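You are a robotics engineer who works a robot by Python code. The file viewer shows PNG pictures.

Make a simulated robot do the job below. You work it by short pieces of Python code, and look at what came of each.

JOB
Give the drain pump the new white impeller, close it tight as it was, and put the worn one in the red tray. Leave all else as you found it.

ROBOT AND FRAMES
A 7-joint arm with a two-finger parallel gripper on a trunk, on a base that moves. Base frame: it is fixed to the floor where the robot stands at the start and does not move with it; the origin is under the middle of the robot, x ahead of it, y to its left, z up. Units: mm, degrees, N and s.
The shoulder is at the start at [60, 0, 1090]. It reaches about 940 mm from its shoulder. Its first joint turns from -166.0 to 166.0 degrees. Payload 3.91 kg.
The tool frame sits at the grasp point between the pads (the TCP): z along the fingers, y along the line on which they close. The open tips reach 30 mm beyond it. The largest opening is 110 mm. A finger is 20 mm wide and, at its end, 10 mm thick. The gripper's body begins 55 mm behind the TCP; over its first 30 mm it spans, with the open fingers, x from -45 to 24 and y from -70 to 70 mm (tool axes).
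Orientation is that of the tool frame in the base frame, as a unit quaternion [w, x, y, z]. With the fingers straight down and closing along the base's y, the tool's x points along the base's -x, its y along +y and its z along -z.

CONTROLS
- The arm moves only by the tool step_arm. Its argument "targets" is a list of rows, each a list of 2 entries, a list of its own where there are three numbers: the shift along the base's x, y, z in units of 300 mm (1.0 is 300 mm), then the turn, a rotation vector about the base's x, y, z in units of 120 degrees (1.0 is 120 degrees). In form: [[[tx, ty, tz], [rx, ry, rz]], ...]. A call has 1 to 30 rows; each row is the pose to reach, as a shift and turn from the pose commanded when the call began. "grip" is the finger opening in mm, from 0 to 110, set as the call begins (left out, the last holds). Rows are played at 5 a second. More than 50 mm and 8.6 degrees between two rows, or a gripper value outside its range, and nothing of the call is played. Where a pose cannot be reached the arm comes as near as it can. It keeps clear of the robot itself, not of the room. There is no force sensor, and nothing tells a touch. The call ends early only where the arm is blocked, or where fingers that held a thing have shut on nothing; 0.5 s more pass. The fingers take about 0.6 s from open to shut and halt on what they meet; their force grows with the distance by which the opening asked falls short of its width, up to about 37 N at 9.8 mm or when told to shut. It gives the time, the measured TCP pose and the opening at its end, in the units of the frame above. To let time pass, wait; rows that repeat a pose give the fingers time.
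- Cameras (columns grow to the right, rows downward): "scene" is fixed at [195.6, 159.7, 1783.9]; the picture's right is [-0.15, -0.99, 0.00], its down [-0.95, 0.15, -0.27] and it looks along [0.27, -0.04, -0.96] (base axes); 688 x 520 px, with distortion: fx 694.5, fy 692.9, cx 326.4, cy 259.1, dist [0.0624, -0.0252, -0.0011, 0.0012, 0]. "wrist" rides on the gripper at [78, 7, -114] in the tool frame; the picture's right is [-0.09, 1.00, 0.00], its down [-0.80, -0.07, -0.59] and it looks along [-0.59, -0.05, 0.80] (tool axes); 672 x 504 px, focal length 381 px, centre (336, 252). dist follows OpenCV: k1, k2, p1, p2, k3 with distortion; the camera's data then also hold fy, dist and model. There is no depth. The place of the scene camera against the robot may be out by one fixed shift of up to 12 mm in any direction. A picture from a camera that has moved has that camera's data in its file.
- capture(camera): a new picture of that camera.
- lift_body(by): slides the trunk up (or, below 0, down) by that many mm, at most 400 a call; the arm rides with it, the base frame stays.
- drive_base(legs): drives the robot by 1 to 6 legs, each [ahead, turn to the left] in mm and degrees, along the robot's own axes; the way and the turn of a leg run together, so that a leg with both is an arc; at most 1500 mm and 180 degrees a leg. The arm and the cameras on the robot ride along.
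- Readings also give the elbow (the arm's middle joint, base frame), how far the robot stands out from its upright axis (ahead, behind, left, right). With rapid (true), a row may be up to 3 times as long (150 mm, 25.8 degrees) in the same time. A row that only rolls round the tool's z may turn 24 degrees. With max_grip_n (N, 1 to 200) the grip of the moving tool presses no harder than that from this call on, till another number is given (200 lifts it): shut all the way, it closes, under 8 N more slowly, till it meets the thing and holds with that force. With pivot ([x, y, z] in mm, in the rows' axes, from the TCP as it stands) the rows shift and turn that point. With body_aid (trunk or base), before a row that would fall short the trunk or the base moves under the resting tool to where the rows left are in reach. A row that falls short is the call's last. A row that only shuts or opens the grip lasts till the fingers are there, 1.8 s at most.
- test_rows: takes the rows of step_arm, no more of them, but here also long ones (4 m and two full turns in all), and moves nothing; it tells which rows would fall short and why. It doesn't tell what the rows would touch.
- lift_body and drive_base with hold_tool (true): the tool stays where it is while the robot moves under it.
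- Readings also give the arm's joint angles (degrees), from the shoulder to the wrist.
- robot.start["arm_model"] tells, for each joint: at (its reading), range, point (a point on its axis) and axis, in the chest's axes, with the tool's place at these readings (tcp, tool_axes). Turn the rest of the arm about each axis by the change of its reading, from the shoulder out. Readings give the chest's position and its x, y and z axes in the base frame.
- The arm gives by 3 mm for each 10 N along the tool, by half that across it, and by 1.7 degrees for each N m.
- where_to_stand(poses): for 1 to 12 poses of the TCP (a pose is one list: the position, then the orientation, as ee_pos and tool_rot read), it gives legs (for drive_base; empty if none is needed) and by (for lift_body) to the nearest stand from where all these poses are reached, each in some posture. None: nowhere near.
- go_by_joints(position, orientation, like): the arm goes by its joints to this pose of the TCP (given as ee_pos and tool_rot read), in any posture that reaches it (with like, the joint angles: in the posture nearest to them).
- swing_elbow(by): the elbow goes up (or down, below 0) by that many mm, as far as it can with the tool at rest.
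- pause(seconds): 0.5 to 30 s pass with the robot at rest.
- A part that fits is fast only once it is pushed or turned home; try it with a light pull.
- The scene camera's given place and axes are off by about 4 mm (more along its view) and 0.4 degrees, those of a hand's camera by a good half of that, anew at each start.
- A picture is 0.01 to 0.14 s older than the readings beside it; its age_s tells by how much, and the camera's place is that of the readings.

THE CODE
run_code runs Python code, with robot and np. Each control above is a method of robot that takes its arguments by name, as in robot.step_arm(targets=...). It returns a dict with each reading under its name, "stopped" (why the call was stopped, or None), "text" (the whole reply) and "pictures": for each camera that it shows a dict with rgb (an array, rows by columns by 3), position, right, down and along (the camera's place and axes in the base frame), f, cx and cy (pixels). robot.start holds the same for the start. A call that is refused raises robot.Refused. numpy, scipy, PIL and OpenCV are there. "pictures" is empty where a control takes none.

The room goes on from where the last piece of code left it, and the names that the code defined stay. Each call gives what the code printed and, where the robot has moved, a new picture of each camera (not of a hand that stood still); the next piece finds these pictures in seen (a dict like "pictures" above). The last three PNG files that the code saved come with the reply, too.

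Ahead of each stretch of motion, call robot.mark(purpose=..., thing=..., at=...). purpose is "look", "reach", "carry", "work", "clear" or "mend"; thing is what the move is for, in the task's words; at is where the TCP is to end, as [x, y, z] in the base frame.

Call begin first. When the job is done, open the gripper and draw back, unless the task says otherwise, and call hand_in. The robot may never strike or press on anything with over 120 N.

Request:
begin()

```text
The code runs in /workdir/runs/start0.
clock: 0.0
ee_pos: [417.3, -224.0, 1217.0]
tool_rot: [0.0, 0.0, 1.0, -0.001]
opening: 109.6
joint angles: [26.6, 5.2, -5.9, 98.1, 0.5, 76.7, -32.5]
elbow: [123.7, -34.4, 1463.8]
trunk travel left (down, up): [-535.0, 75.0]
robot x, y, heading: [2.2, -0.0, -0.1]
stands out: [471.0, 250.0, 258.0, 293.0]
chest position: [0.0, 0.1, 1089.6]
chest axes: [[1.0, 0.0, 0.0], [0.0, 1.0, 0.0], [0.0, 0.0, 1.0]]
at 0 s; pictures: scene, wrist
```

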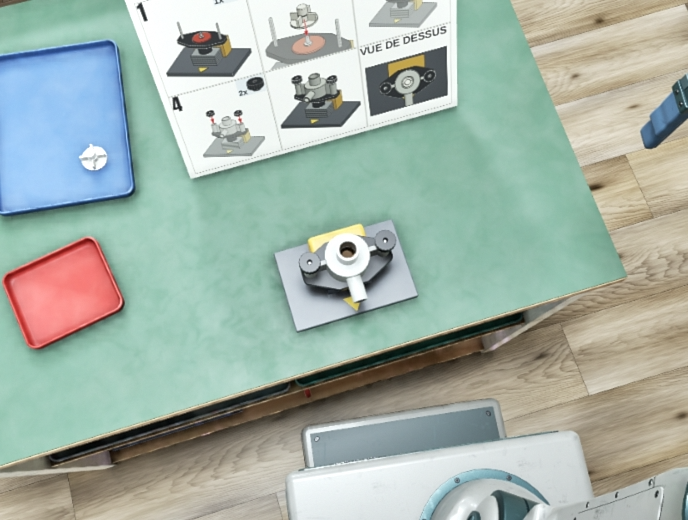

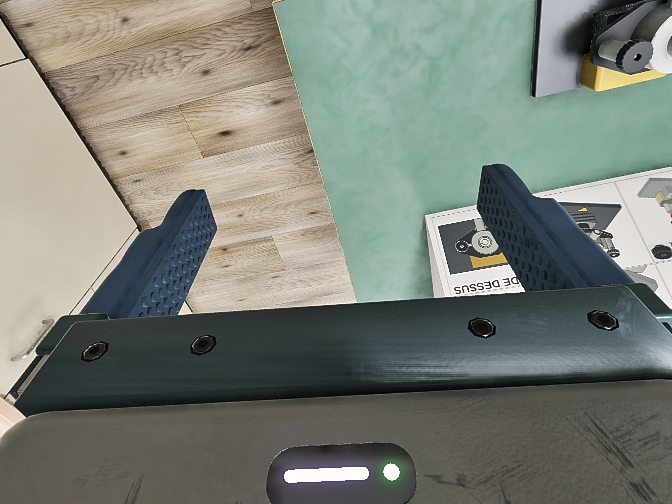

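```python
from PIL import Image
import cv2, json
print(robot.start.keys())
for k,v in robot.start.items():
    if k not in('pictures','text'): print(k,v)
for c,p in robot.start['pictures'].items():
    print(c,{k:v for k,v in p.items() if k!='rgb'})
def crop(p,box,s,name):
    im=Image.fromarray(p['rgb'] if isinstance(p,dict) else p).crop(box)
    im=im.resize((int(im.width*s),int(im.height*s)),Image.LANCZOS); im.save(name)
S0=robot.start['pictures']['scene'];W0=robot.start['pictures']['wrist']
crop(S0,(120,0,470,190),4,'a.png')
crop(S0,(265,200,430,340),7,'b.png')
crop(W0,(410,0,672,300),4,'c.png')
```

```text
dict_keys(['stopped', 'text', 'clock', 'ee_pos', 'tool_rot', 'opening', 'joint angles', 'elbow', 'trunk travel left (down, up)', 'robot x, y, heading', 'stands out', 'chest position', 'chest axes', 'pictures', 'arm_model'])
stopped None
clock 0.0
ee_pos [417.3, -224.0, 1217.0]
tool_rot [0.0, 0.0, 1.0, -0.001]
opening 109.6
joint angles [26.6, 5.2, -5.9, 98.1, 0.5, 76.7, -32.5]
elbow [123.7, -34.4, 1463.8]
trunk travel left (down, up) [-535.0, 75.0]
robot x, y, heading [2.2, -0.0, -0.1]
stands out [471.0, 250.0, 258.0, 293.0]
chest position [0.0, 0.1, 1089.6]
chest axes [[1.0, 0.0, 0.0], [0.0, 1.0, 0.0], [0.0, 0.0, 1.0]]
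arm_model {'at': [26.55, 5.18, -5.86, 98.14, 0.55, 76.71, -32.52], 'range': [[-164.0, 164.0], [-84.0, 118.0], [-147.0, 147.0], [2.0, 147.0], [-164.0, 164.0], [-115.0, 115.0], [-172.0, 172.0]], 'point': [[60.0, 0.0, -159.9], [60.0, 0.0, 0.1], [69.2, -4.6, 113.6], [122.4, -35.5, 375.1], [221.8, -98.5, 386.2], [417.2, -223.0, 331.4], [417.2, -223.0, 261.4]], 'axis': [[0.0, 0.0, -1.0], [0.447, 0.8945, 0.0], [0.0807, -0.0404, 0.9959], [0.5357, 0.8443, -0.0092], [0.8206, -0.5232, -0.2299], [0.5376, 0.8432, 0.0001], [0.0, 0.0001, -1.0]], 'slides': [False, False, False, False, False, False, False], 'tcp': [417.2, -223.0, 126.4], 'tool_axes': [[-1.0, 0.0, 0.0], [0.0, 1.0, 0.0001], [0.0, 0.0001, -1.0]]}
scene {'position': array([ 195.6,  159.7, 1783.9]), 'right': array([-0.1531, -0.9882,  0.    ]), 'down': array([-0.9517,  0.1475, -0.2692]), 'along': array([ 0.266 , -0.0412, -0.9631]), 'f': 694.5, 'cx': 326.4, 'cy': 259.1, 'fy': 692.9, 'dist': array([ 0.0624, -0.0252, -0.0011,  0.0012,  0.    ]), 'model': 'radial', 'age_s': 0.072}
wrist {'position': array([ 340.4, -216.8, 1329.9]), 'right': array([0.0877, 0.9961, 0.0012]), 'down': array([ 0.8014, -0.0712,  0.5939]), 'along': array([ 0.5917, -0.0511, -0.8045]), 'f': 381.1, 'cx': 336.0, 'cy': 252.0, 'age_s': 0.053}
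at 0 s; pictures: a.png, b.png, c.png
```

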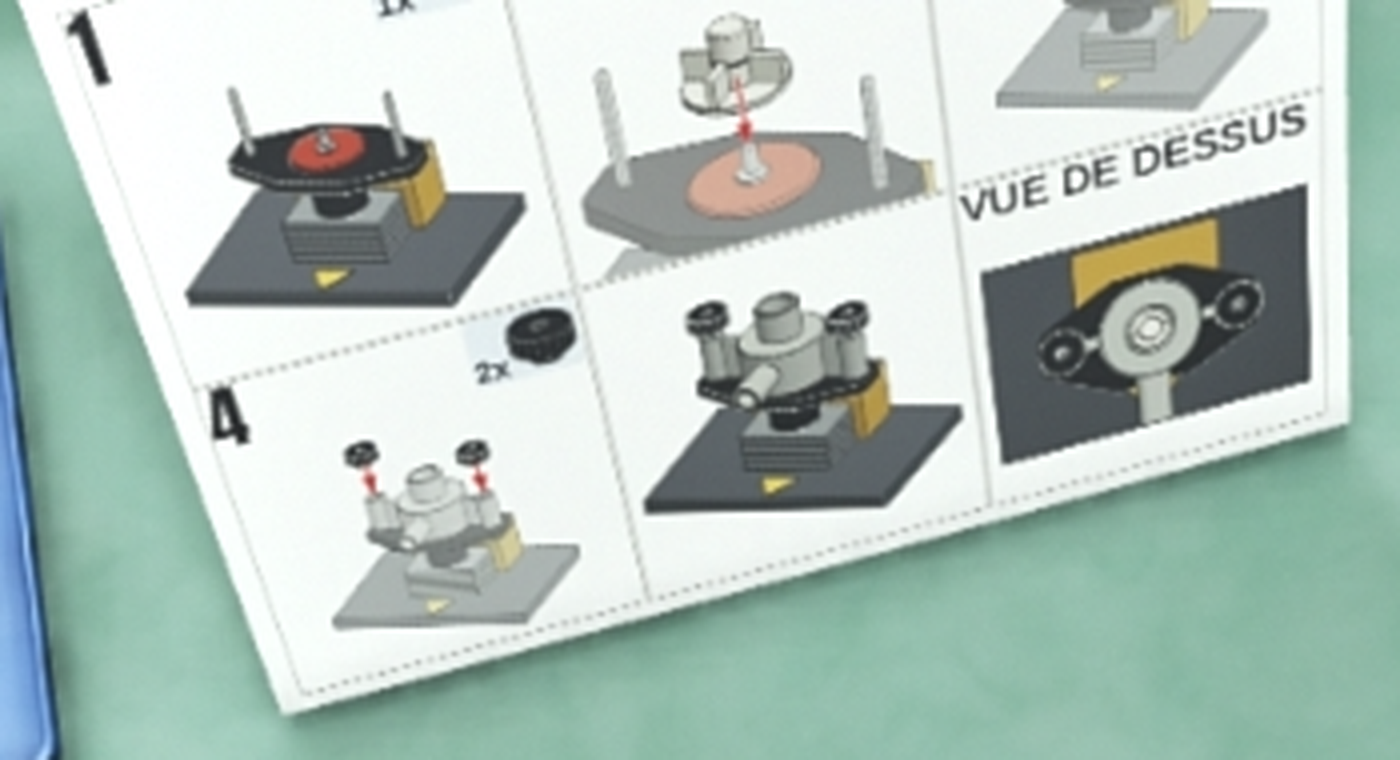

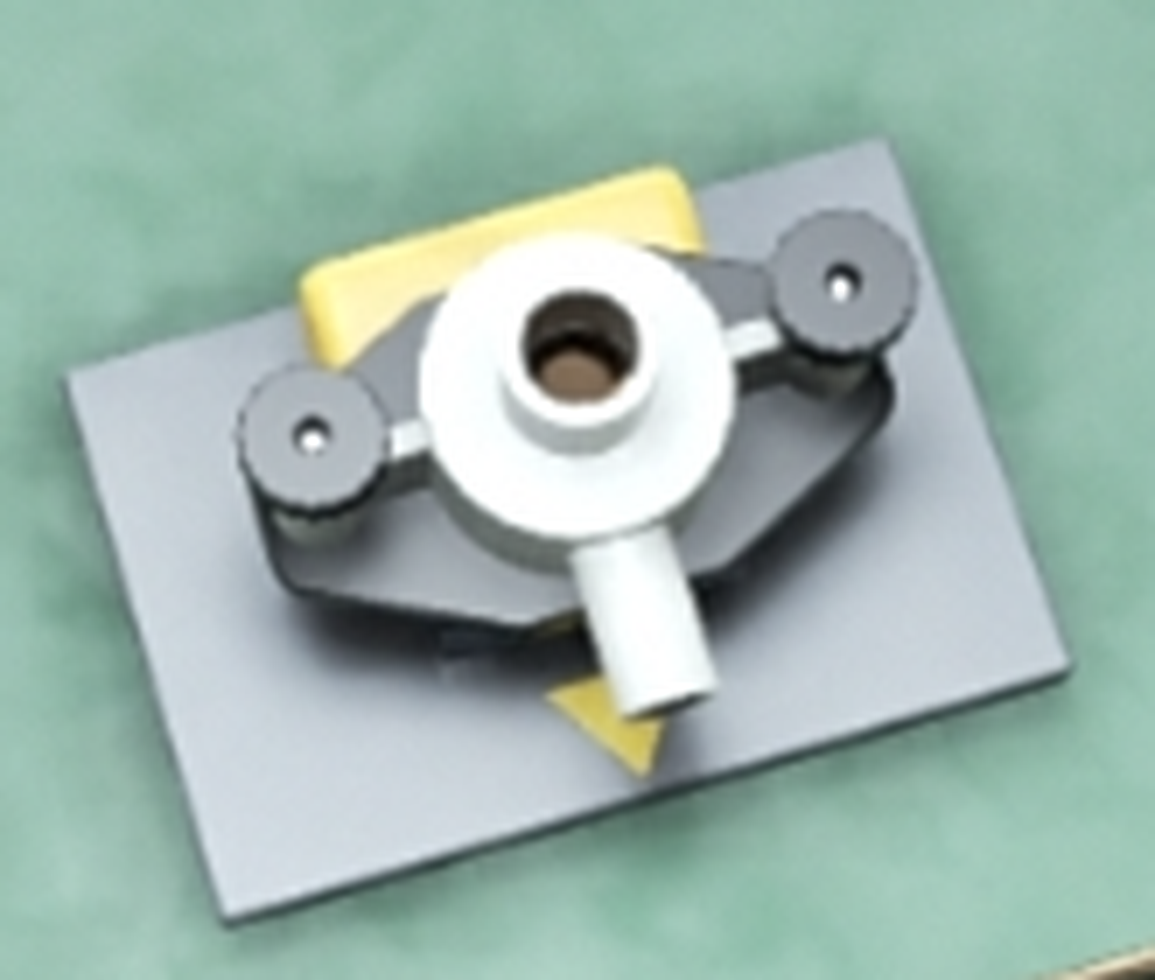

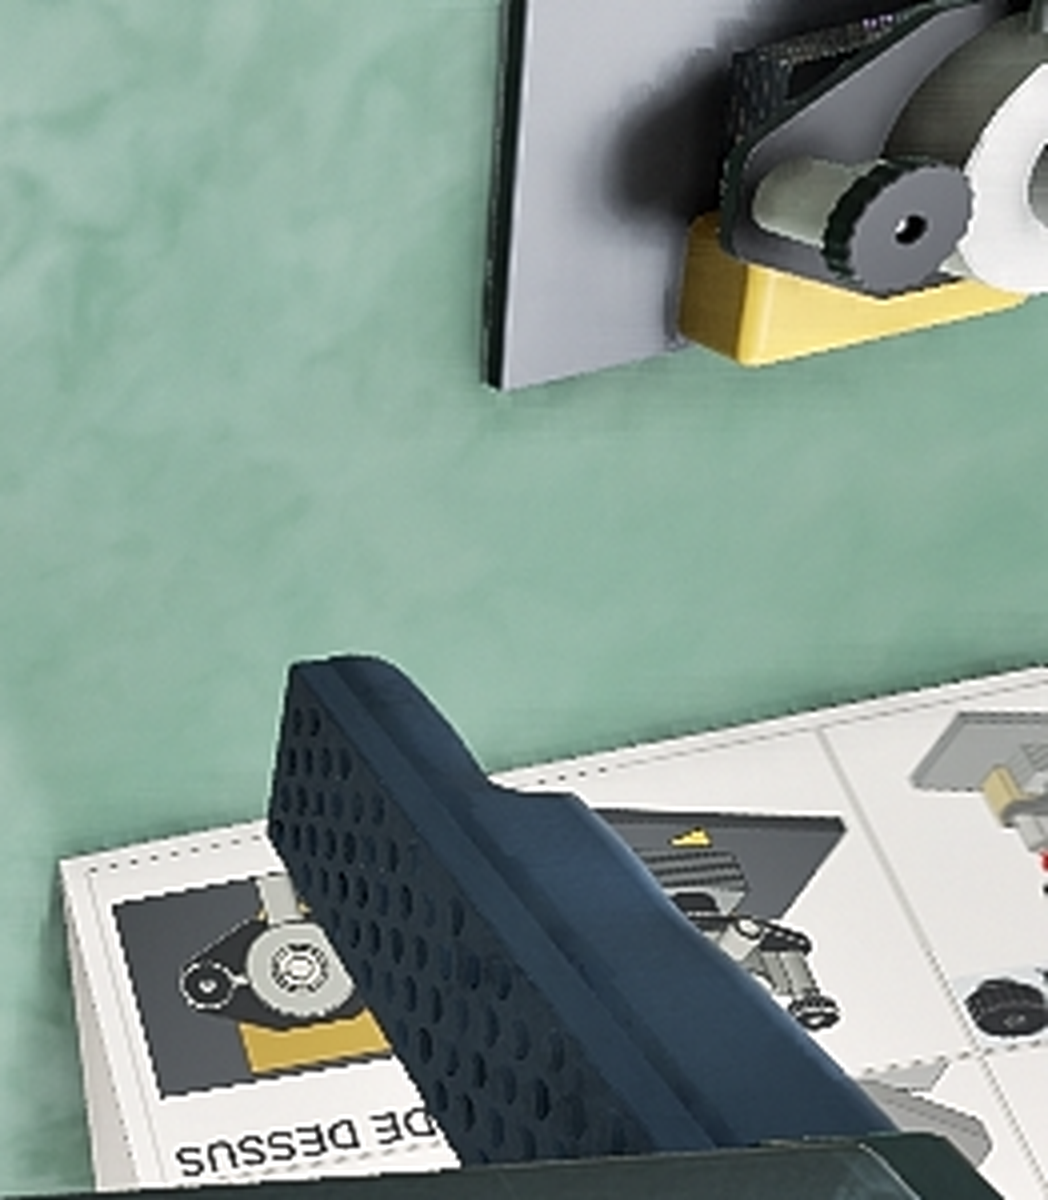

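```python
from scipy.spatial.transform import Rotation as R, Slerp
from scipy.optimize import least_squares
np.set_printoptions(precision=2,suppress=True)
def Rcam(p):
    M=np.stack([p['right'],p['down'],p['along']],1); u,_,vt=np.linalg.svd(M); return u@vt
def ray(p,u,v):
    # u,v continuous (pixel edge) coordinates
    if 'dist' in p:
        K=np.array([[p['f'],0,p['cx']],[0,p['fy'],p['cy']],[0,0,1]])
        x,y=cv2.undistortPoints(np.array([[[u-.5,v-.5]]],float),K,np.array(p['dist']))[0,0]
    else: x,y=(u-p['cx'])/p['f'],(v-p['cy'])/p['f']
    d=Rcam(p)@np.array([x,y,1.]); return np.array(p['position'],float),d/np.linalg.norm(d)
def proj(p,X):
    X=np.atleast_2d(np.array(X,float)); c=(X-p['position'])@Rcam(p)
    if 'dist' in p:
        K=np.array([[p['f'],0,p['cx']],[0,p['fy'],p['cy']],[0,0,1]])
        return cv2.projectPoints(c,np.zeros(3),np.zeros(3),K,np.array(p['dist']))[0][:,0]+.5
    return np.stack([p['cx']+p['f']*c[:,0]/c[:,2],p['cy']+p['f']*c[:,1]/c[:,2]],1)
def onz(p,u,v,z):
    o,d=ray(p,u,v); return o+d*(z-o[2])/d[2]
def tri(obs):
    A=np.zeros((3,3));b=np.zeros(3);rs=[ray(*o) for o in obs]
    for o,d in rs:
        M=np.eye(3)-np.outer(d,d);A+=M;b+=M@o
    X=np.linalg.solve(A,b)
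    return X,np.array([np.linalg.norm(np.cross(X-o,d)) for o,d in rs])
print('plate',tri([(S0,391.4,219.7),(W0,535,97)]))
print('nutR',tri([(S0,385.4,240.1),(W0,637.3,57)]))
print('sheet',tri([(S0,457,106.2),(W0,425,215)]))
print('table',tri([(S0,625,276),(W0,273,2)]))
crop(S0,(0,30,150,360),4,'a.png')
crop(S0,(70,135,120,180),16,'b.png')
crop(W0,(230,0,400,120),5,'c.png')
```

```text
plate (array([494.19,  18.68, 838.24]), array([6.98, 6.98]))
nutR (array([432.26,  47.72, 953.29]), array([6.38, 6.38]))
sheet (array([ 657.76, -108.82,  832.24]), array([7.68, 7.68]))
table (array([ 364.8 , -283.72,  846.33]), array([3.86, 3.86]))
at 0 s; pictures: a.png, b.png, c.png
```

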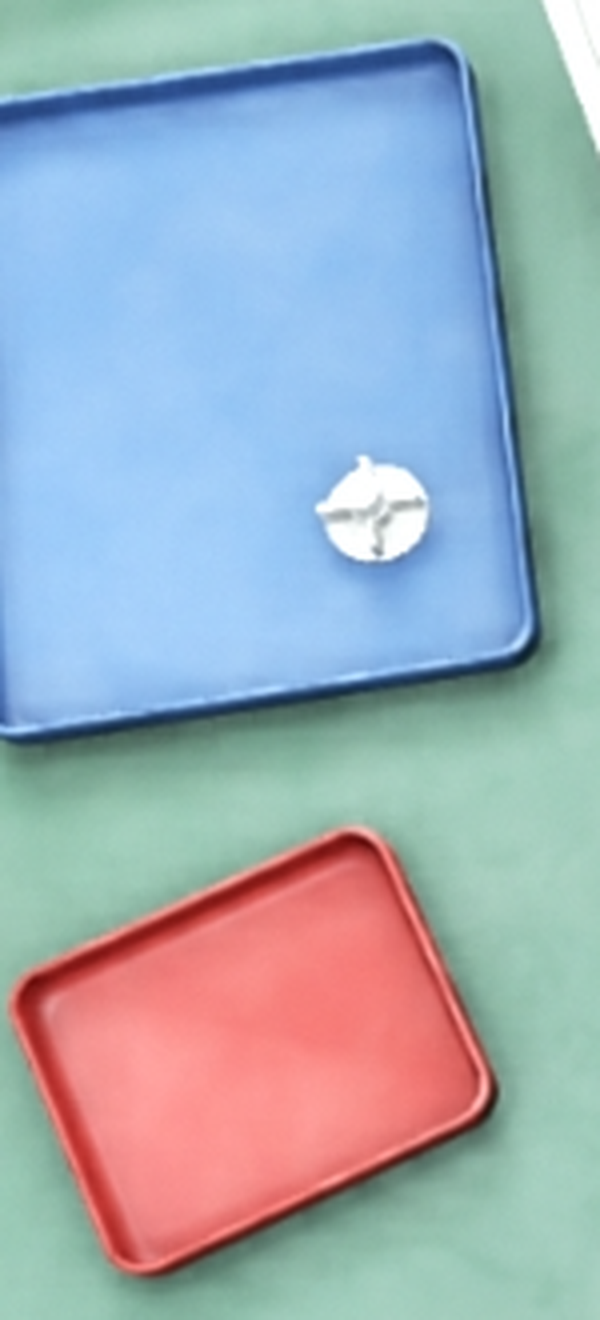

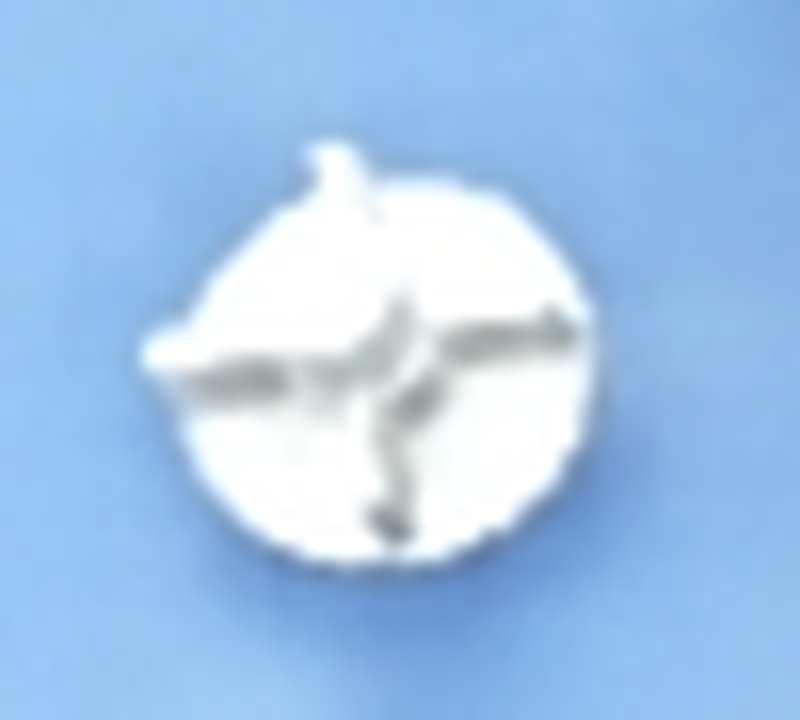

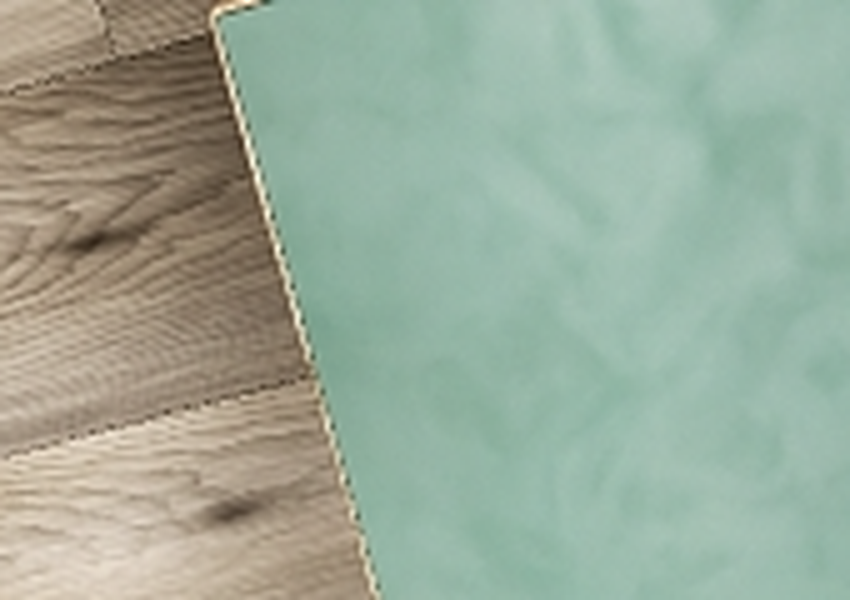

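```python
for n,(u,v,z) in dict(nutR=(385.4,240.1,953),nutL=(265+313/7,200+434/7,953),inlet=(265+581/7,200+347/7,965),spout=(265+668/7,200+700/7,930),
  p1=(391.4,219.7,842),p2=(265+65/7,200+375/7,842),p3=(265+226/7,200+918/7,842),p4=(265+1070/7,200+666/7,842),
  imp=(94,158.5,840),red=(63,292,836),blue1=(115,40,850),blue2=(134,194,850),blue3=(0,215,850),sh1=(191,178,835),sh2=(457,106,835),t1=(625,276,835),t2=(0,466,835)).items():
    print(n,onz(S0,u,v,z))
print('nut dia',np.linalg.norm(onz(S0,265+770/7,200+281/7,953)-onz(S0,265+917/7,200+281/7,953)))
print('inlet dia',np.linalg.norm(onz(S0,265+503/7,200+347/7,965)-onz(S0,265+657/7,200+347/7,965)))
print('cover dia',np.linalg.norm(onz(S0,265+420/7,200+385/7,945)-onz(S0,265+735/7,200+385/7,945)))
print(proj(S0,[[417.3,-224+55,1187],[417.3,-224+65,1187]]))
crop(S0,(620,60,688,170),8,'a.png')
```

```text
nutR [438.98  47.94 953.  ]
nutL [425.31 145.7  953.  ]
inlet [430.49  97.07 965.  ]
spout [372.83  89.65 930.  ]
p1 [500.3  19.2 842. ]
p2 [475.88 191.43 842.  ]
p3 [361.29 175.05 842.  ]
p4 [385.76   2.67 842.  ]
imp [660.07 432.   840.  ]
red [467.13 488.63 836.  ]
blue1 [844.37 384.03 850.  ]
blue2 [591.93 377.01 850.  ]
blue3 [588.14 563.98 850.  ]
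sh1 [610.81 296.56 835.  ]
sh2 [ 665.07 -110.78  835.  ]
t1 [ 370.42 -287.52  835.  ]
t2 [247.87 579.31 835.  ]
nut dia 26.23919617024006
inlet dia 27.032113579709588
cover dia 56.518441123831565
[[643.57 152.19]
 [632.77 153.81]]
at 0 s; pictures: a.png
```

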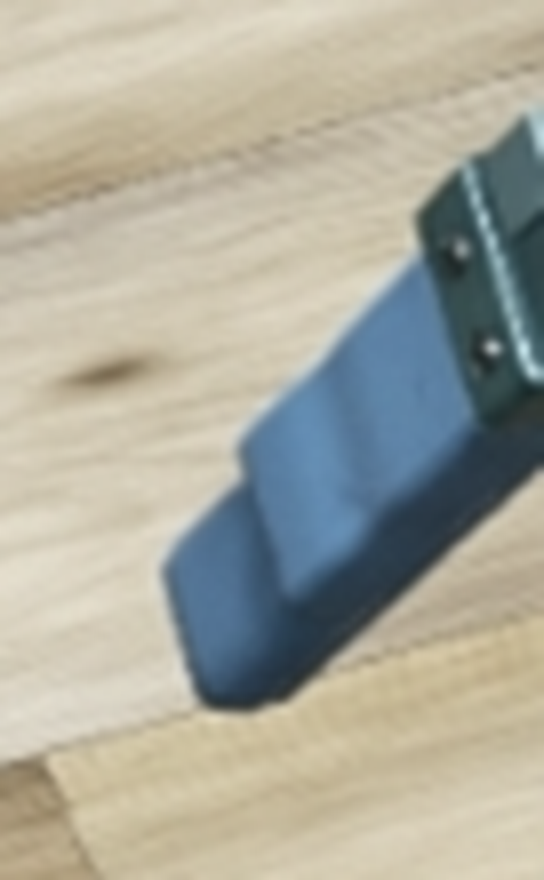

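```python
R0=R.from_quat([0,1,0,0])
def q2R(q): return R.from_quat([q[1],q[2],q[3],q[0]])
def Ry(yaw): return R.from_euler('z',yaw,degrees=True)*R0
cmd={'p':np.array(robot.start['ee_pos'],float),'yaw':0.0}
last=robot.start
def yaw_of(r):
    e=(q2R(r['tool_rot'])*R0.inv()).as_euler('ZYX',degrees=True); return e
def show(r):
    print('t',r['clock'],'pos',r['ee_pos'],'ypr',yaw_of(r),'open',r['opening'],'j',r['joint angles'],'chest',r['chest position'],'stop',r['stopped'],'| cmd',cmd['p'],round(cmd['yaw'],1))
def rows_of(pts):
    return [[list(map(float,(np.array(q[:3])-cmd['p'])/300)),[0.,0.,float((q[3]-cmd['yaw'])/120)]] for q in pts]
def play(pts,**kw):
    global last
    pts=[np.array(q,float) for q in pts]
    for i in range(0,len(pts),30):
        ch=pts[i:i+30]
        r=robot.step_arm(targets=rows_of(ch),**kw)
        cmd['p']=ch[-1][:3].copy();cmd['yaw']=float(ch[-1][3]); last=r
        if r['stopped']:
            print('STOPPED',r['text']); break
    show(r); return r
def path(wps,v=42,w=8.2,blend=25,ease=True,start=None):
    # waypoints (x,y,z,yaw); corners rounded; eased ends
    P=[np.r_[cmd['p'],cmd['yaw']] if start is None else np.array(start,float)]+[np.array(q,float) for q in wps]
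    D=[P[0]]
    for i in range(1,len(P)-1):
        a,b,c=P[i-1],P[i],P[i+1]
        la,lc=np.linalg.norm((b-a)[:3]),np.linalg.norm((c-b)[:3])
        s=b+(a-b)*min(.45,blend/max(la,1e-6)); e=b+(c-b)*min(.45,blend/max(lc,1e-6))
        for t in np.linspace(0,1,12): D.append((1-t)**2*s+2*t*(1-t)*b+t*t*e)
    D.append(P[-1]); D=np.array(D); d=np.diff(D,axis=0)
    T=np.r_[0,np.cumsum(np.maximum(np.linalg.norm(d[:,:3],axis=1)/v,np.abs(d[:,3])/w)+1e-9)]
    n=1
    while True:
        sp=np.ones(n)
        if ease:
            for k,f in enumerate([.45,.8]):
                if k<n: sp[k]=min(sp[k],f)
            for k,f in enumerate([.3,.7]):
                if k<n: sp[-1-k]=min(sp[-1-k],f)
        if sp.sum()>=T[-1]: break
        n+=1
    ts=np.cumsum(sp)/sp.sum()*T[-1]
    return [np.array([np.interp(t,T,D[:,k]) for k in range(4)]) for t in ts]
views={}
def keep(name,r=None):
    r=r or last
    pics=r['pictures']
    w=robot.capture(camera='wrist')
    p=dict(w['pictures']['wrist']); p['ee']=np.array(w.get('ee_pos',r['ee_pos'])); p['q']=w.get('tool_rot',r['tool_rot']); p['open']=w.get('opening',r['opening']); views[name]=p; return p
views['w0']=dict(W0,ee=np.array(robot.start['ee_pos']),q=robot.start['tool_rot'],open=109.6)
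print(robot.test_rows(targets=rows_of([(425,30,1100,-55),(432,48,1020,-110),(432,48,975,-155)]))['text'])
robot.mark(purpose='reach',thing='right knurled nut of the pump cover',at=[432,48,975])
r=play(path([(425,25,1090,-55)]),grip=70)
keep('w1');print(r['pictures'].keys())
crop(views['w1'],(0,0,672,330),2,'a.png')
```

```text
every row is in reach
t 2.3 pos [426.8, 25.3, 1088.8] ypr [-55.28  -0.05  -0.1 ] open 70.2 j [5.4, 3.5, 9.8, 122.3, -0.8, 54.4, 60.1] chest [-0.1, 0.2, 1089.6] stop None | cmd [ 425.   25. 1090.] -55.0
dict_keys([])
at 2 s; pictures: scene, wrist, a.png
```

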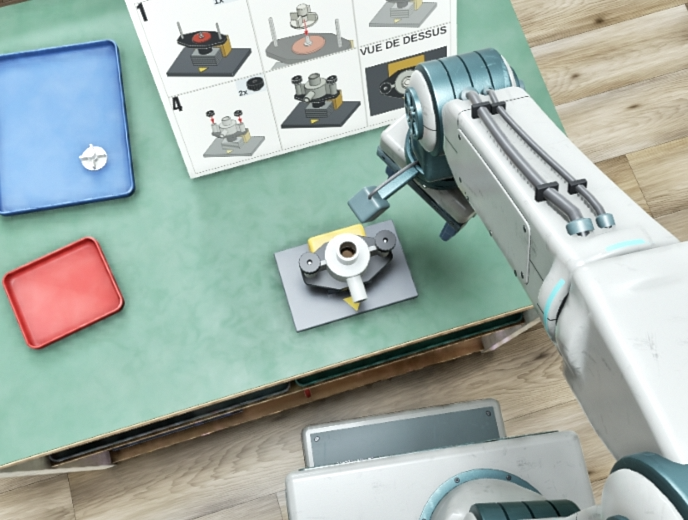

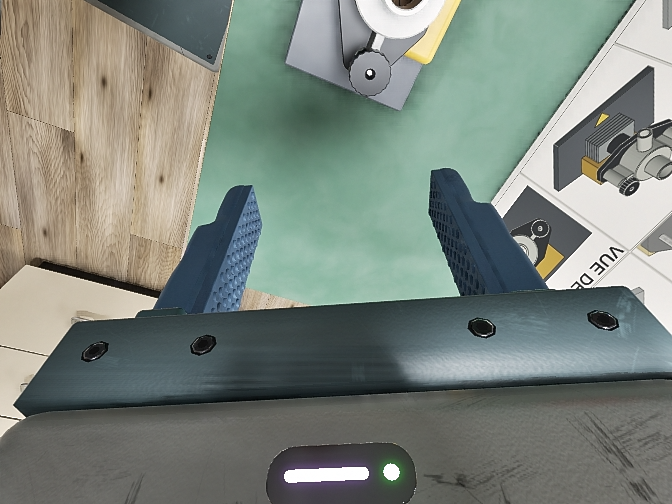

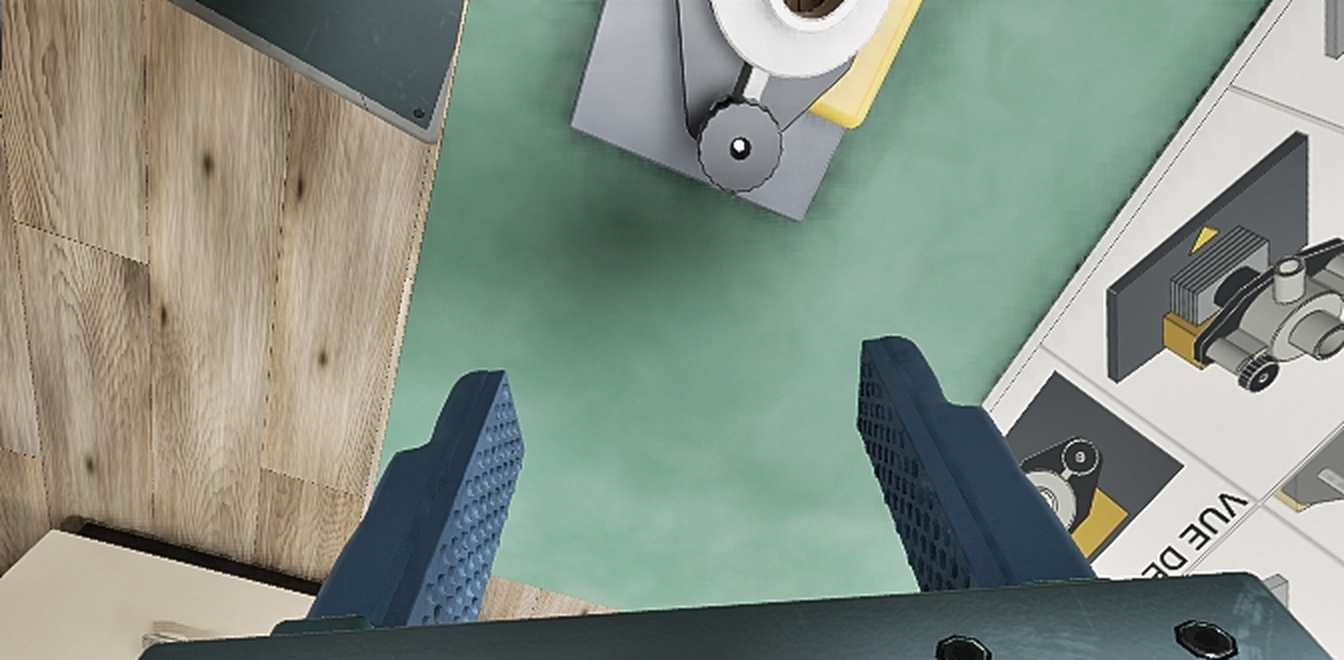

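```python
W1=views['w1']
print({k:v for k,v in W1.items() if k!='rgb'})
print(robot.capture(camera='wrist')['text'])
print('nutR',tri([(W1,370,73.8),(W0,637.3,57)]))
print('plate',tri([(W1,400.5,110.3),(W0,535,97)]))
crop(W1,(330,0,450,120),8,'a.png')
crop(W1,(200,160,480,260),5,'b.png')
crop(W0,(600,20,672,92),12,'c.png')
```

```text
{'position': array([ 387.7,   94.3, 1203.2]), 'right': array([ 0.87,  0.5 , -0.  ]), 'down': array([ 0.4 , -0.7 ,  0.59]), 'along': array([ 0.29, -0.52, -0.8 ]), 'f': 381.1, 'cx': 336.0, 'cy': 252.0, 'age_s': 0.026, 'ee': array([ 426.8,   25.3, 1088.8]), 'q': [0.0, 0.464, 0.886, -0.001], 'open': 70.2}
taken
nutR (array([431.42,  58.12, 936.11]), array([1.75, 1.75]))
plate (array([495.93,  28.5 , 815.46]), array([2.14, 2.14]))
at 2 s; pictures: a.png, b.png, c.png
```

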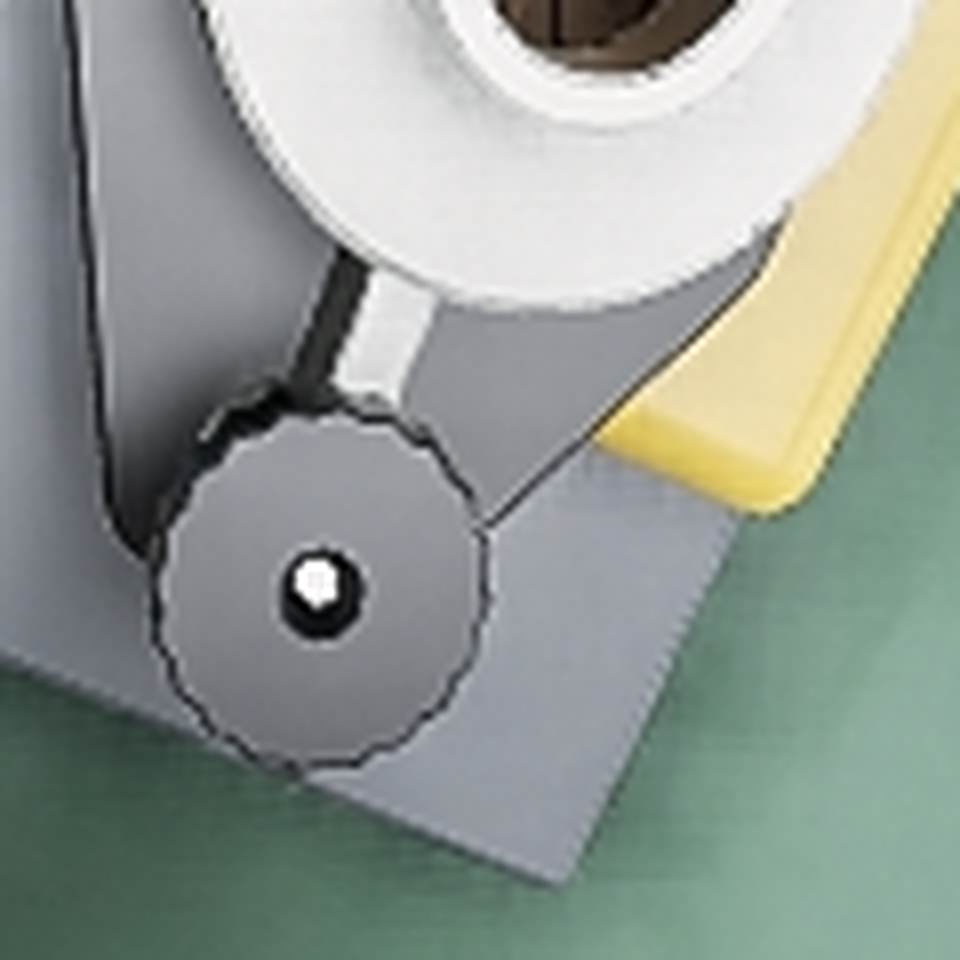

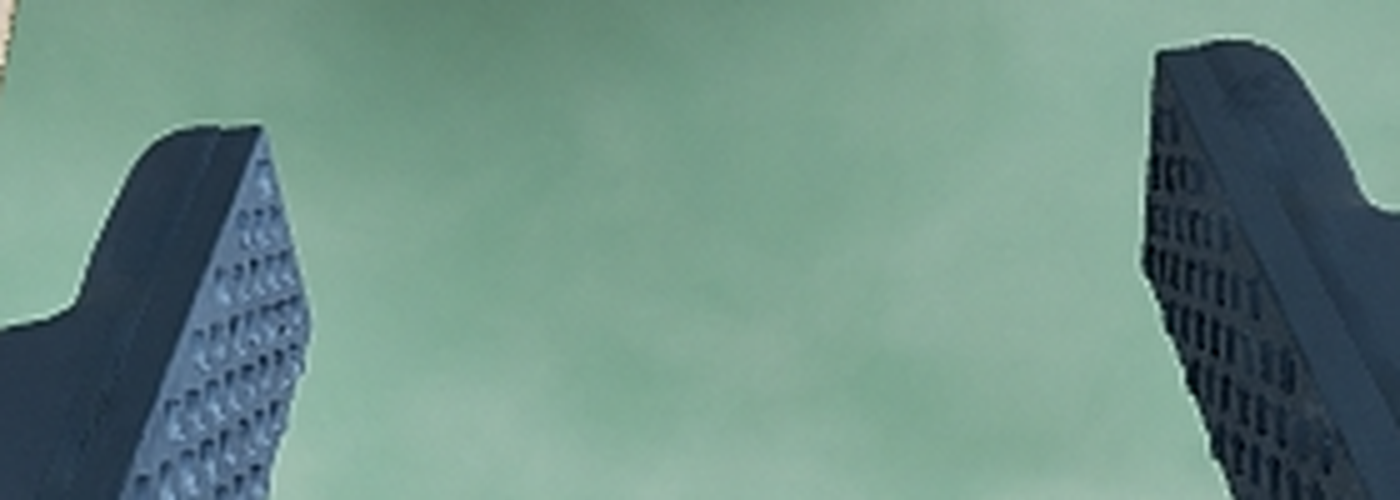

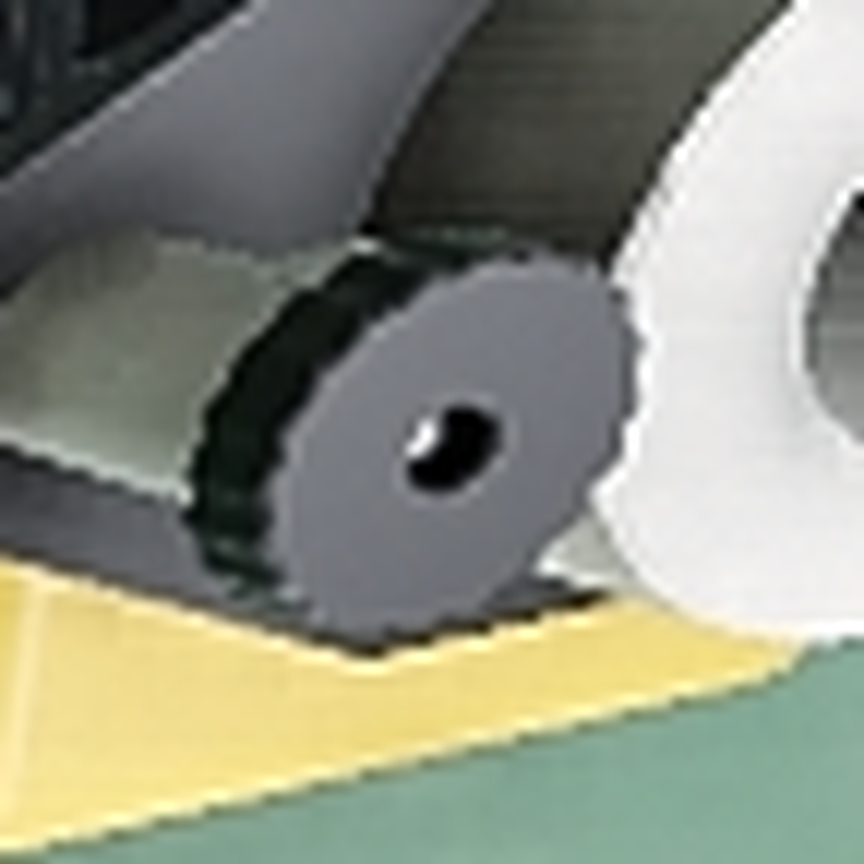

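```python
robot.mark(purpose='reach',thing='right knurled nut of the pump cover',at=[431,58,960])
r=play(path([(430,58,1000,-150)]),grip=42)
W2=keep('w2')
crop(W2,(220,40,560,260),4,'a.png')
```

```text
t 5.5 pos [430.8, 59.1, 998.5] ypr [-150.09    0.02    0.36] open 41.9 j [-8.0, 13.2, 1.1, 127.4, -0.8, 39.3, 159.8] chest [0.2, 0.2, 1089.6] stop None | cmd [ 430.   58. 1000.] -150.0
at 5 s; pictures: scene, wrist, a.png
```

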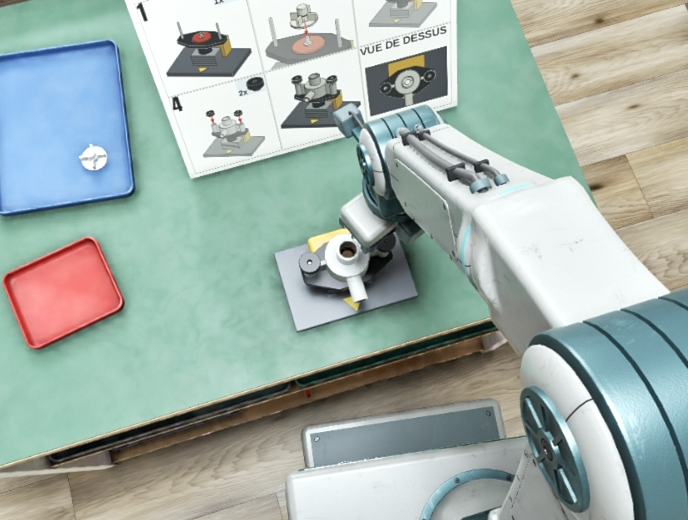

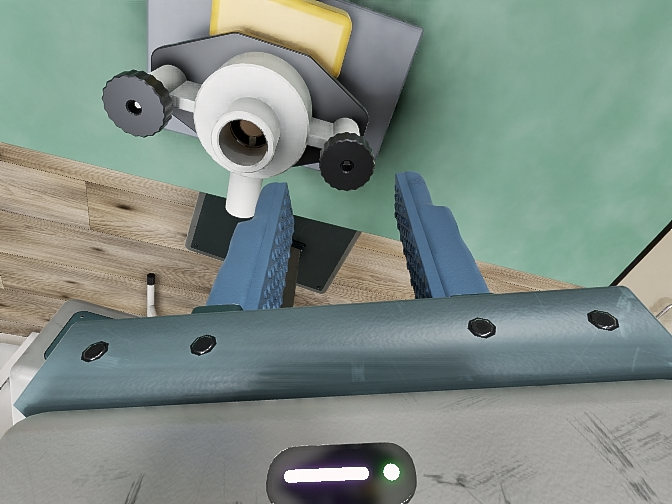

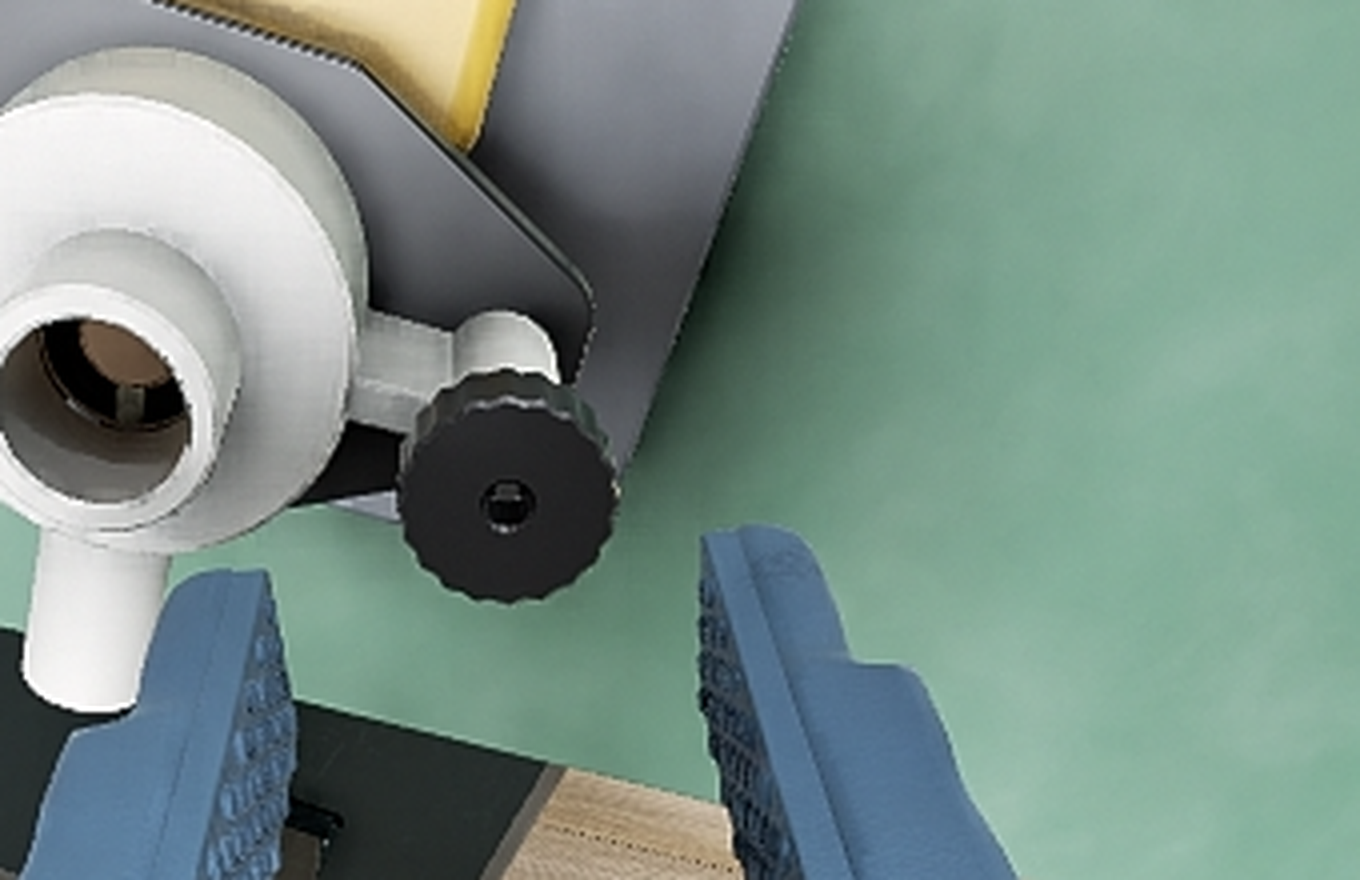

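```python
crop(W2,(90,0,330,230),5,'a.png')
crop(W2,(270,0,450,230),6,'b.png')
crop(W0,(170,150,510,250),4,'c.png')
print(tri([(W1,370.2,74.2),(W0,637.7,57.4),(W2,347.1,166.5)]))
for n,p in views.items():
    Rt=q2R(p['q']).as_matrix()
    print(n,Rt.T@(p['position']-p['ee']),np.round(Rt.T@Rcam(p),4).tolist())
```

```text
(array([432.12,  56.11, 938.13]), array([2.21, 2.75, 3.33]))
w0 [  76.9     6.97 -112.91] [[-0.0877, -0.8014, -0.5917], [0.9961, -0.0724, -0.0495], [-0.0032, -0.5938, 0.8046]]
w1 [  78.88    6.96 -114.49] [[-0.0874, -0.8013, -0.5919], [0.9962, -0.0701, -0.0521], [0.0002, -0.5941, 0.8044]]
w2 [  77.66    8.   -115.92] [[-0.0874, -0.8009, -0.5924], [0.9962, -0.0688, -0.054], [0.0025, -0.5949, 0.8038]]
at 5 s; pictures: a.png, b.png, c.png
```

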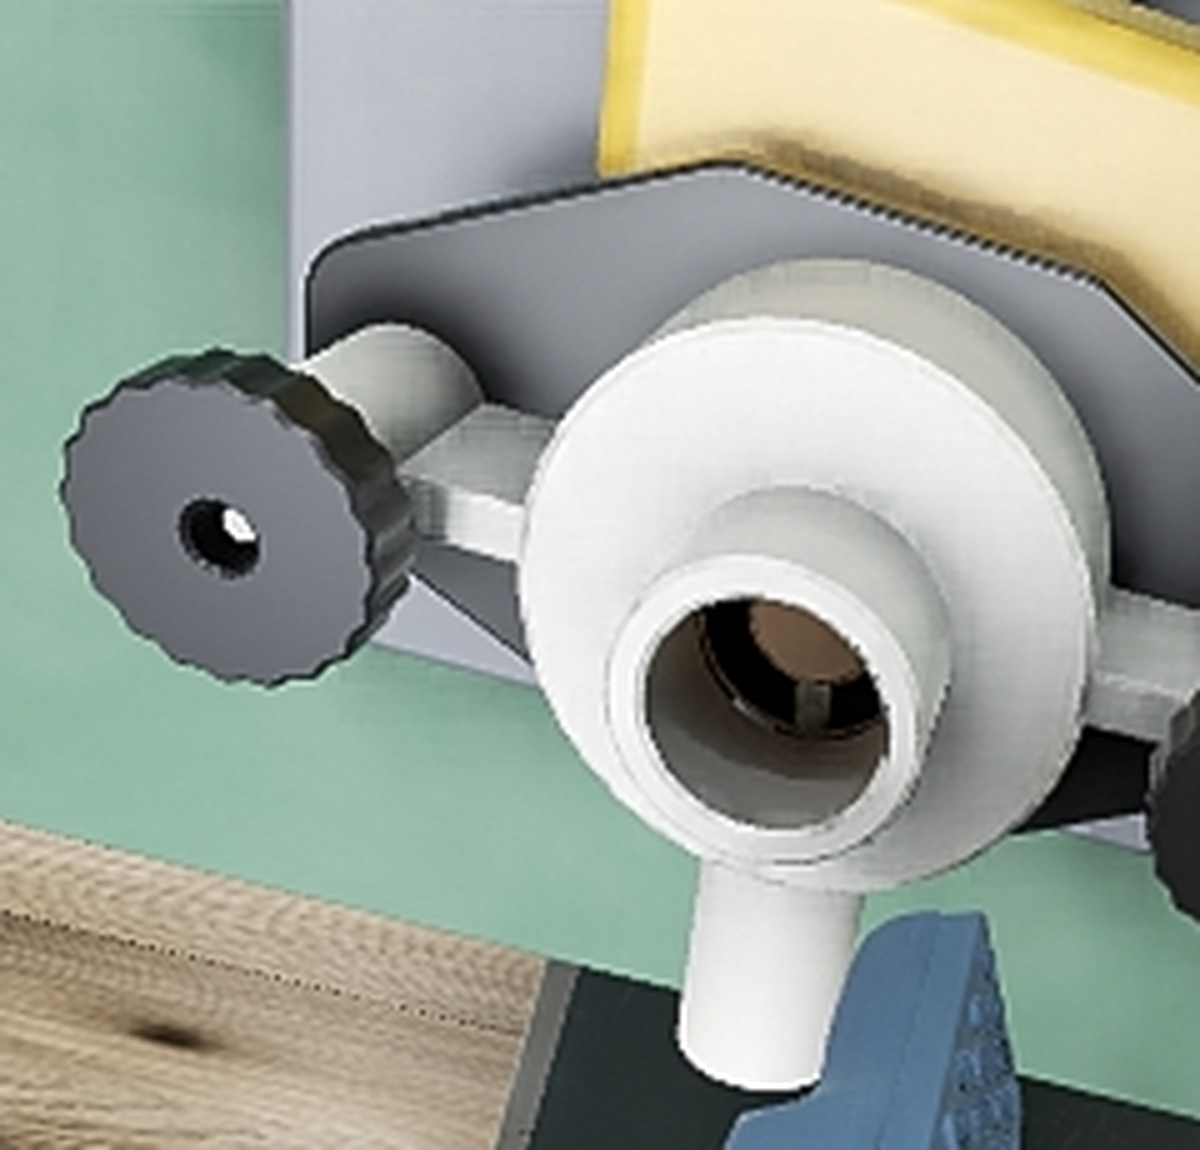

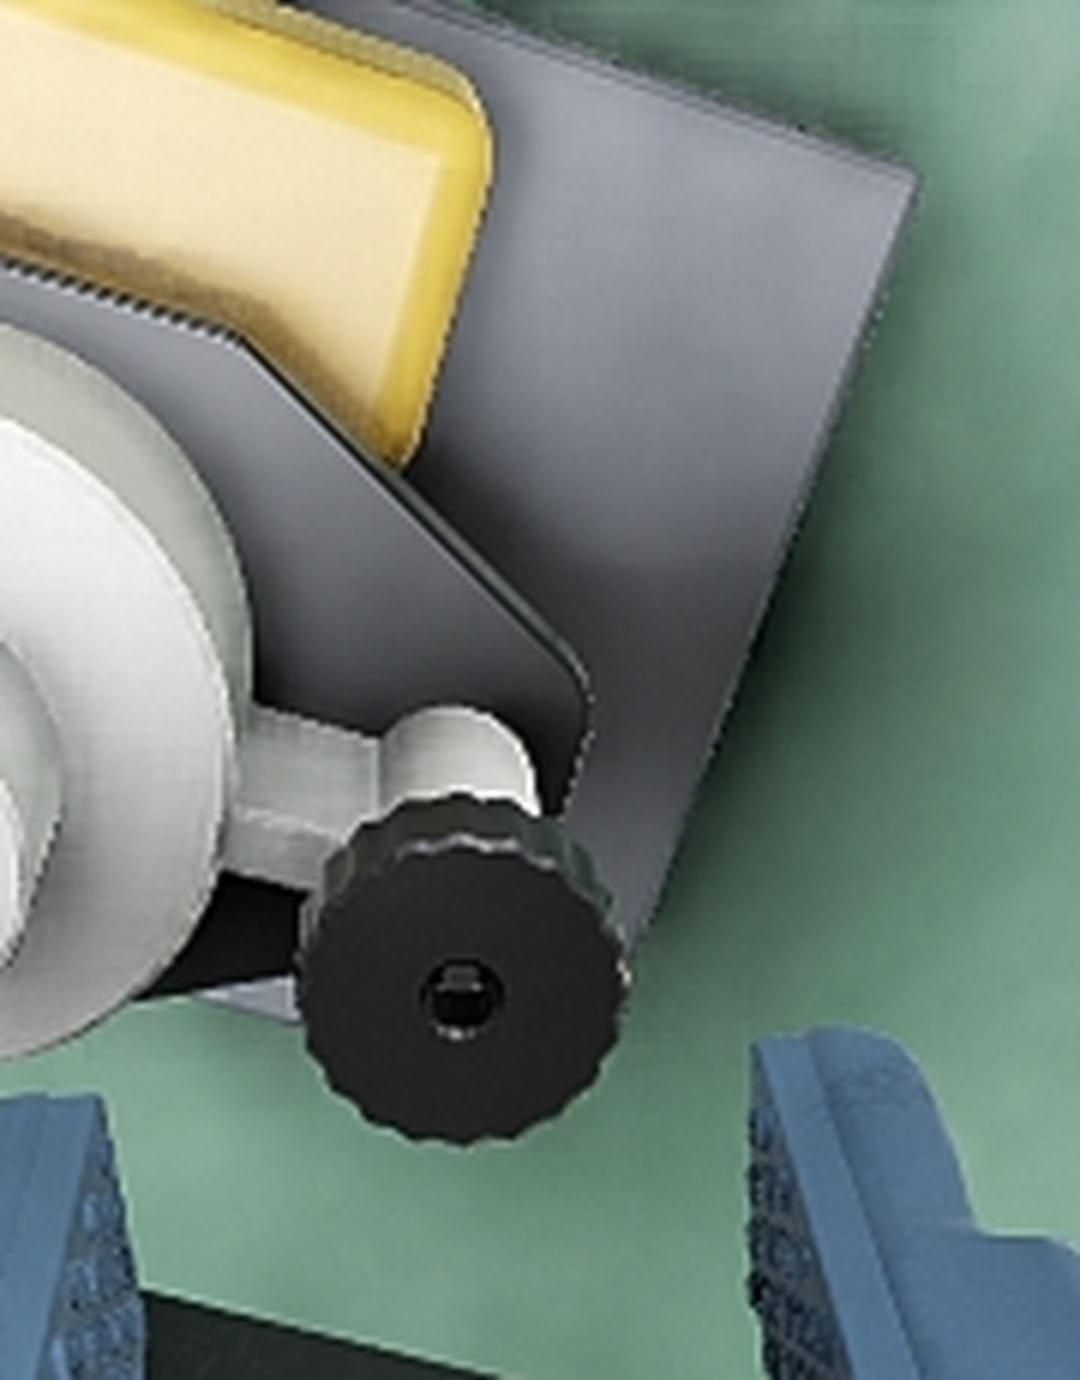

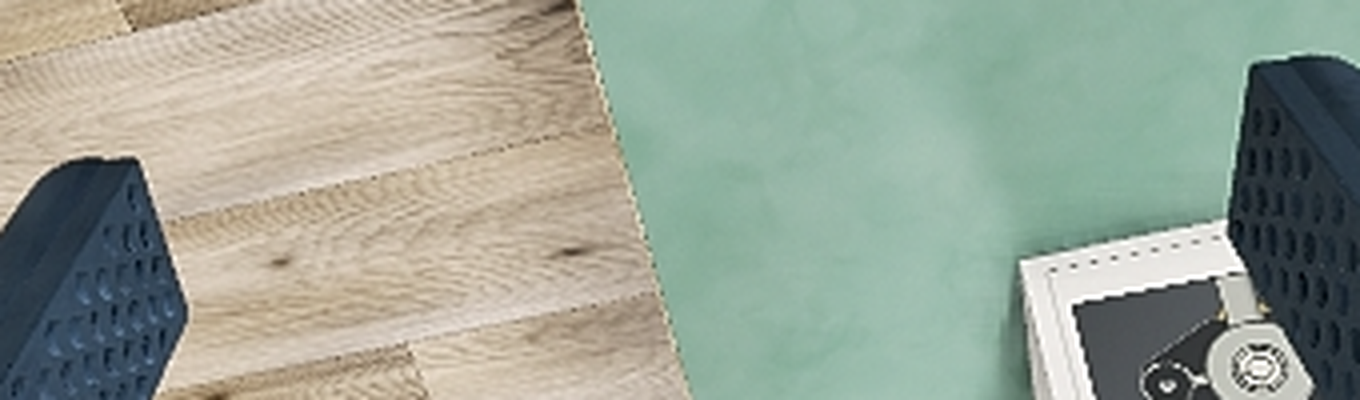

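```python
views['w0']['cmd']=(417.3,-224,1217,0);views['w1']['cmd']=(425,25,1090,-55);views['w2']['cmd']=(430,58,1000,-150)
for n,p in views.items():
    Rt=Ry(p['cmd'][3]).as_matrix()
    print(n,Rt.T@(p['position']-p['cmd'][:3]),np.round(Rt.T@Rcam(p),4).tolist(), p['position']-Rt@[78,7,-114]-p['cmd'][:3])
for i in range(3):
    c=robot.capture(camera='wrist'); p=c['pictures']['wrist']; print(c.keys(),p['position'],p['along'].tolist(),p['right'].tolist())
print(seen['wrist']['position'])
print(last['text'])
```

```text
w0 [  76.9    7.2 -112.9] [[-0.0877, -0.8014, -0.5917], [0.9961, -0.0712, -0.0511], [-0.0012, -0.5939, 0.8045]] [ 1.1  0.2 -1.1]
w1 [  78.16    9.19 -113.2 ] [[-0.0923, -0.8004, -0.5923], [0.9957, -0.073, -0.0565], [0.0019, -0.595, 0.8037]] [ 1.7   1.39 -0.8 ]
w2 [  78.84    6.84 -114.5 ] [[-0.089, -0.801, -0.592], [0.996, -0.0738, -0.0499], [-0.0038, -0.5941, 0.8044]] [0.65 0.56 0.5 ]
dict_keys(['stopped', 'text', 'taken', 'pictures']) [ 501.7   91.5 1114.5] [-0.5377, -0.2528, -0.8044] [0.4209, -0.9071, 0.0038]
dict_keys(['stopped', 'text', 'taken', 'pictures']) [ 501.7   91.5 1114.5] [-0.5377, -0.2528, -0.8044] [0.4209, -0.9071, 0.0038]
dict_keys(['stopped', 'text', 'taken', 'pictures']) [ 501.7   91.5 1114.5] [-0.5377, -0.2528, -0.8044] [0.4209, -0.9071, 0.0038]
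[ 501.7   91.5 1114.5]
clock: 5.5
ee_pos: [430.8, 59.1, 998.5]
tool_rot: [0.003, 0.966, 0.258, 0.001]
opening: 41.9
joint angles: [-8.0, 13.2, 1.1, 127.4, -0.8, 39.3, 159.8]
elbow: [181.4, 18.6, 1452.8]
joints allow a turn about the tool's z of: [20.0, -360.0]
trunk travel left (down, up): [-535.0, 75.0]
robot x, y, heading: [2.2, -0.0, -0.1]
stands out: [528.0, 250.0, 258.0, 258.0]
chest position: [0.2, 0.2, 1089.6]
chest axes: [[1.0, 0.0, -0.0002], [0.0, 1.0, -0.0001], [0.0002, 0.0001, 1.0]]
at 5 s; pictures: none, as the robot has not moved
```

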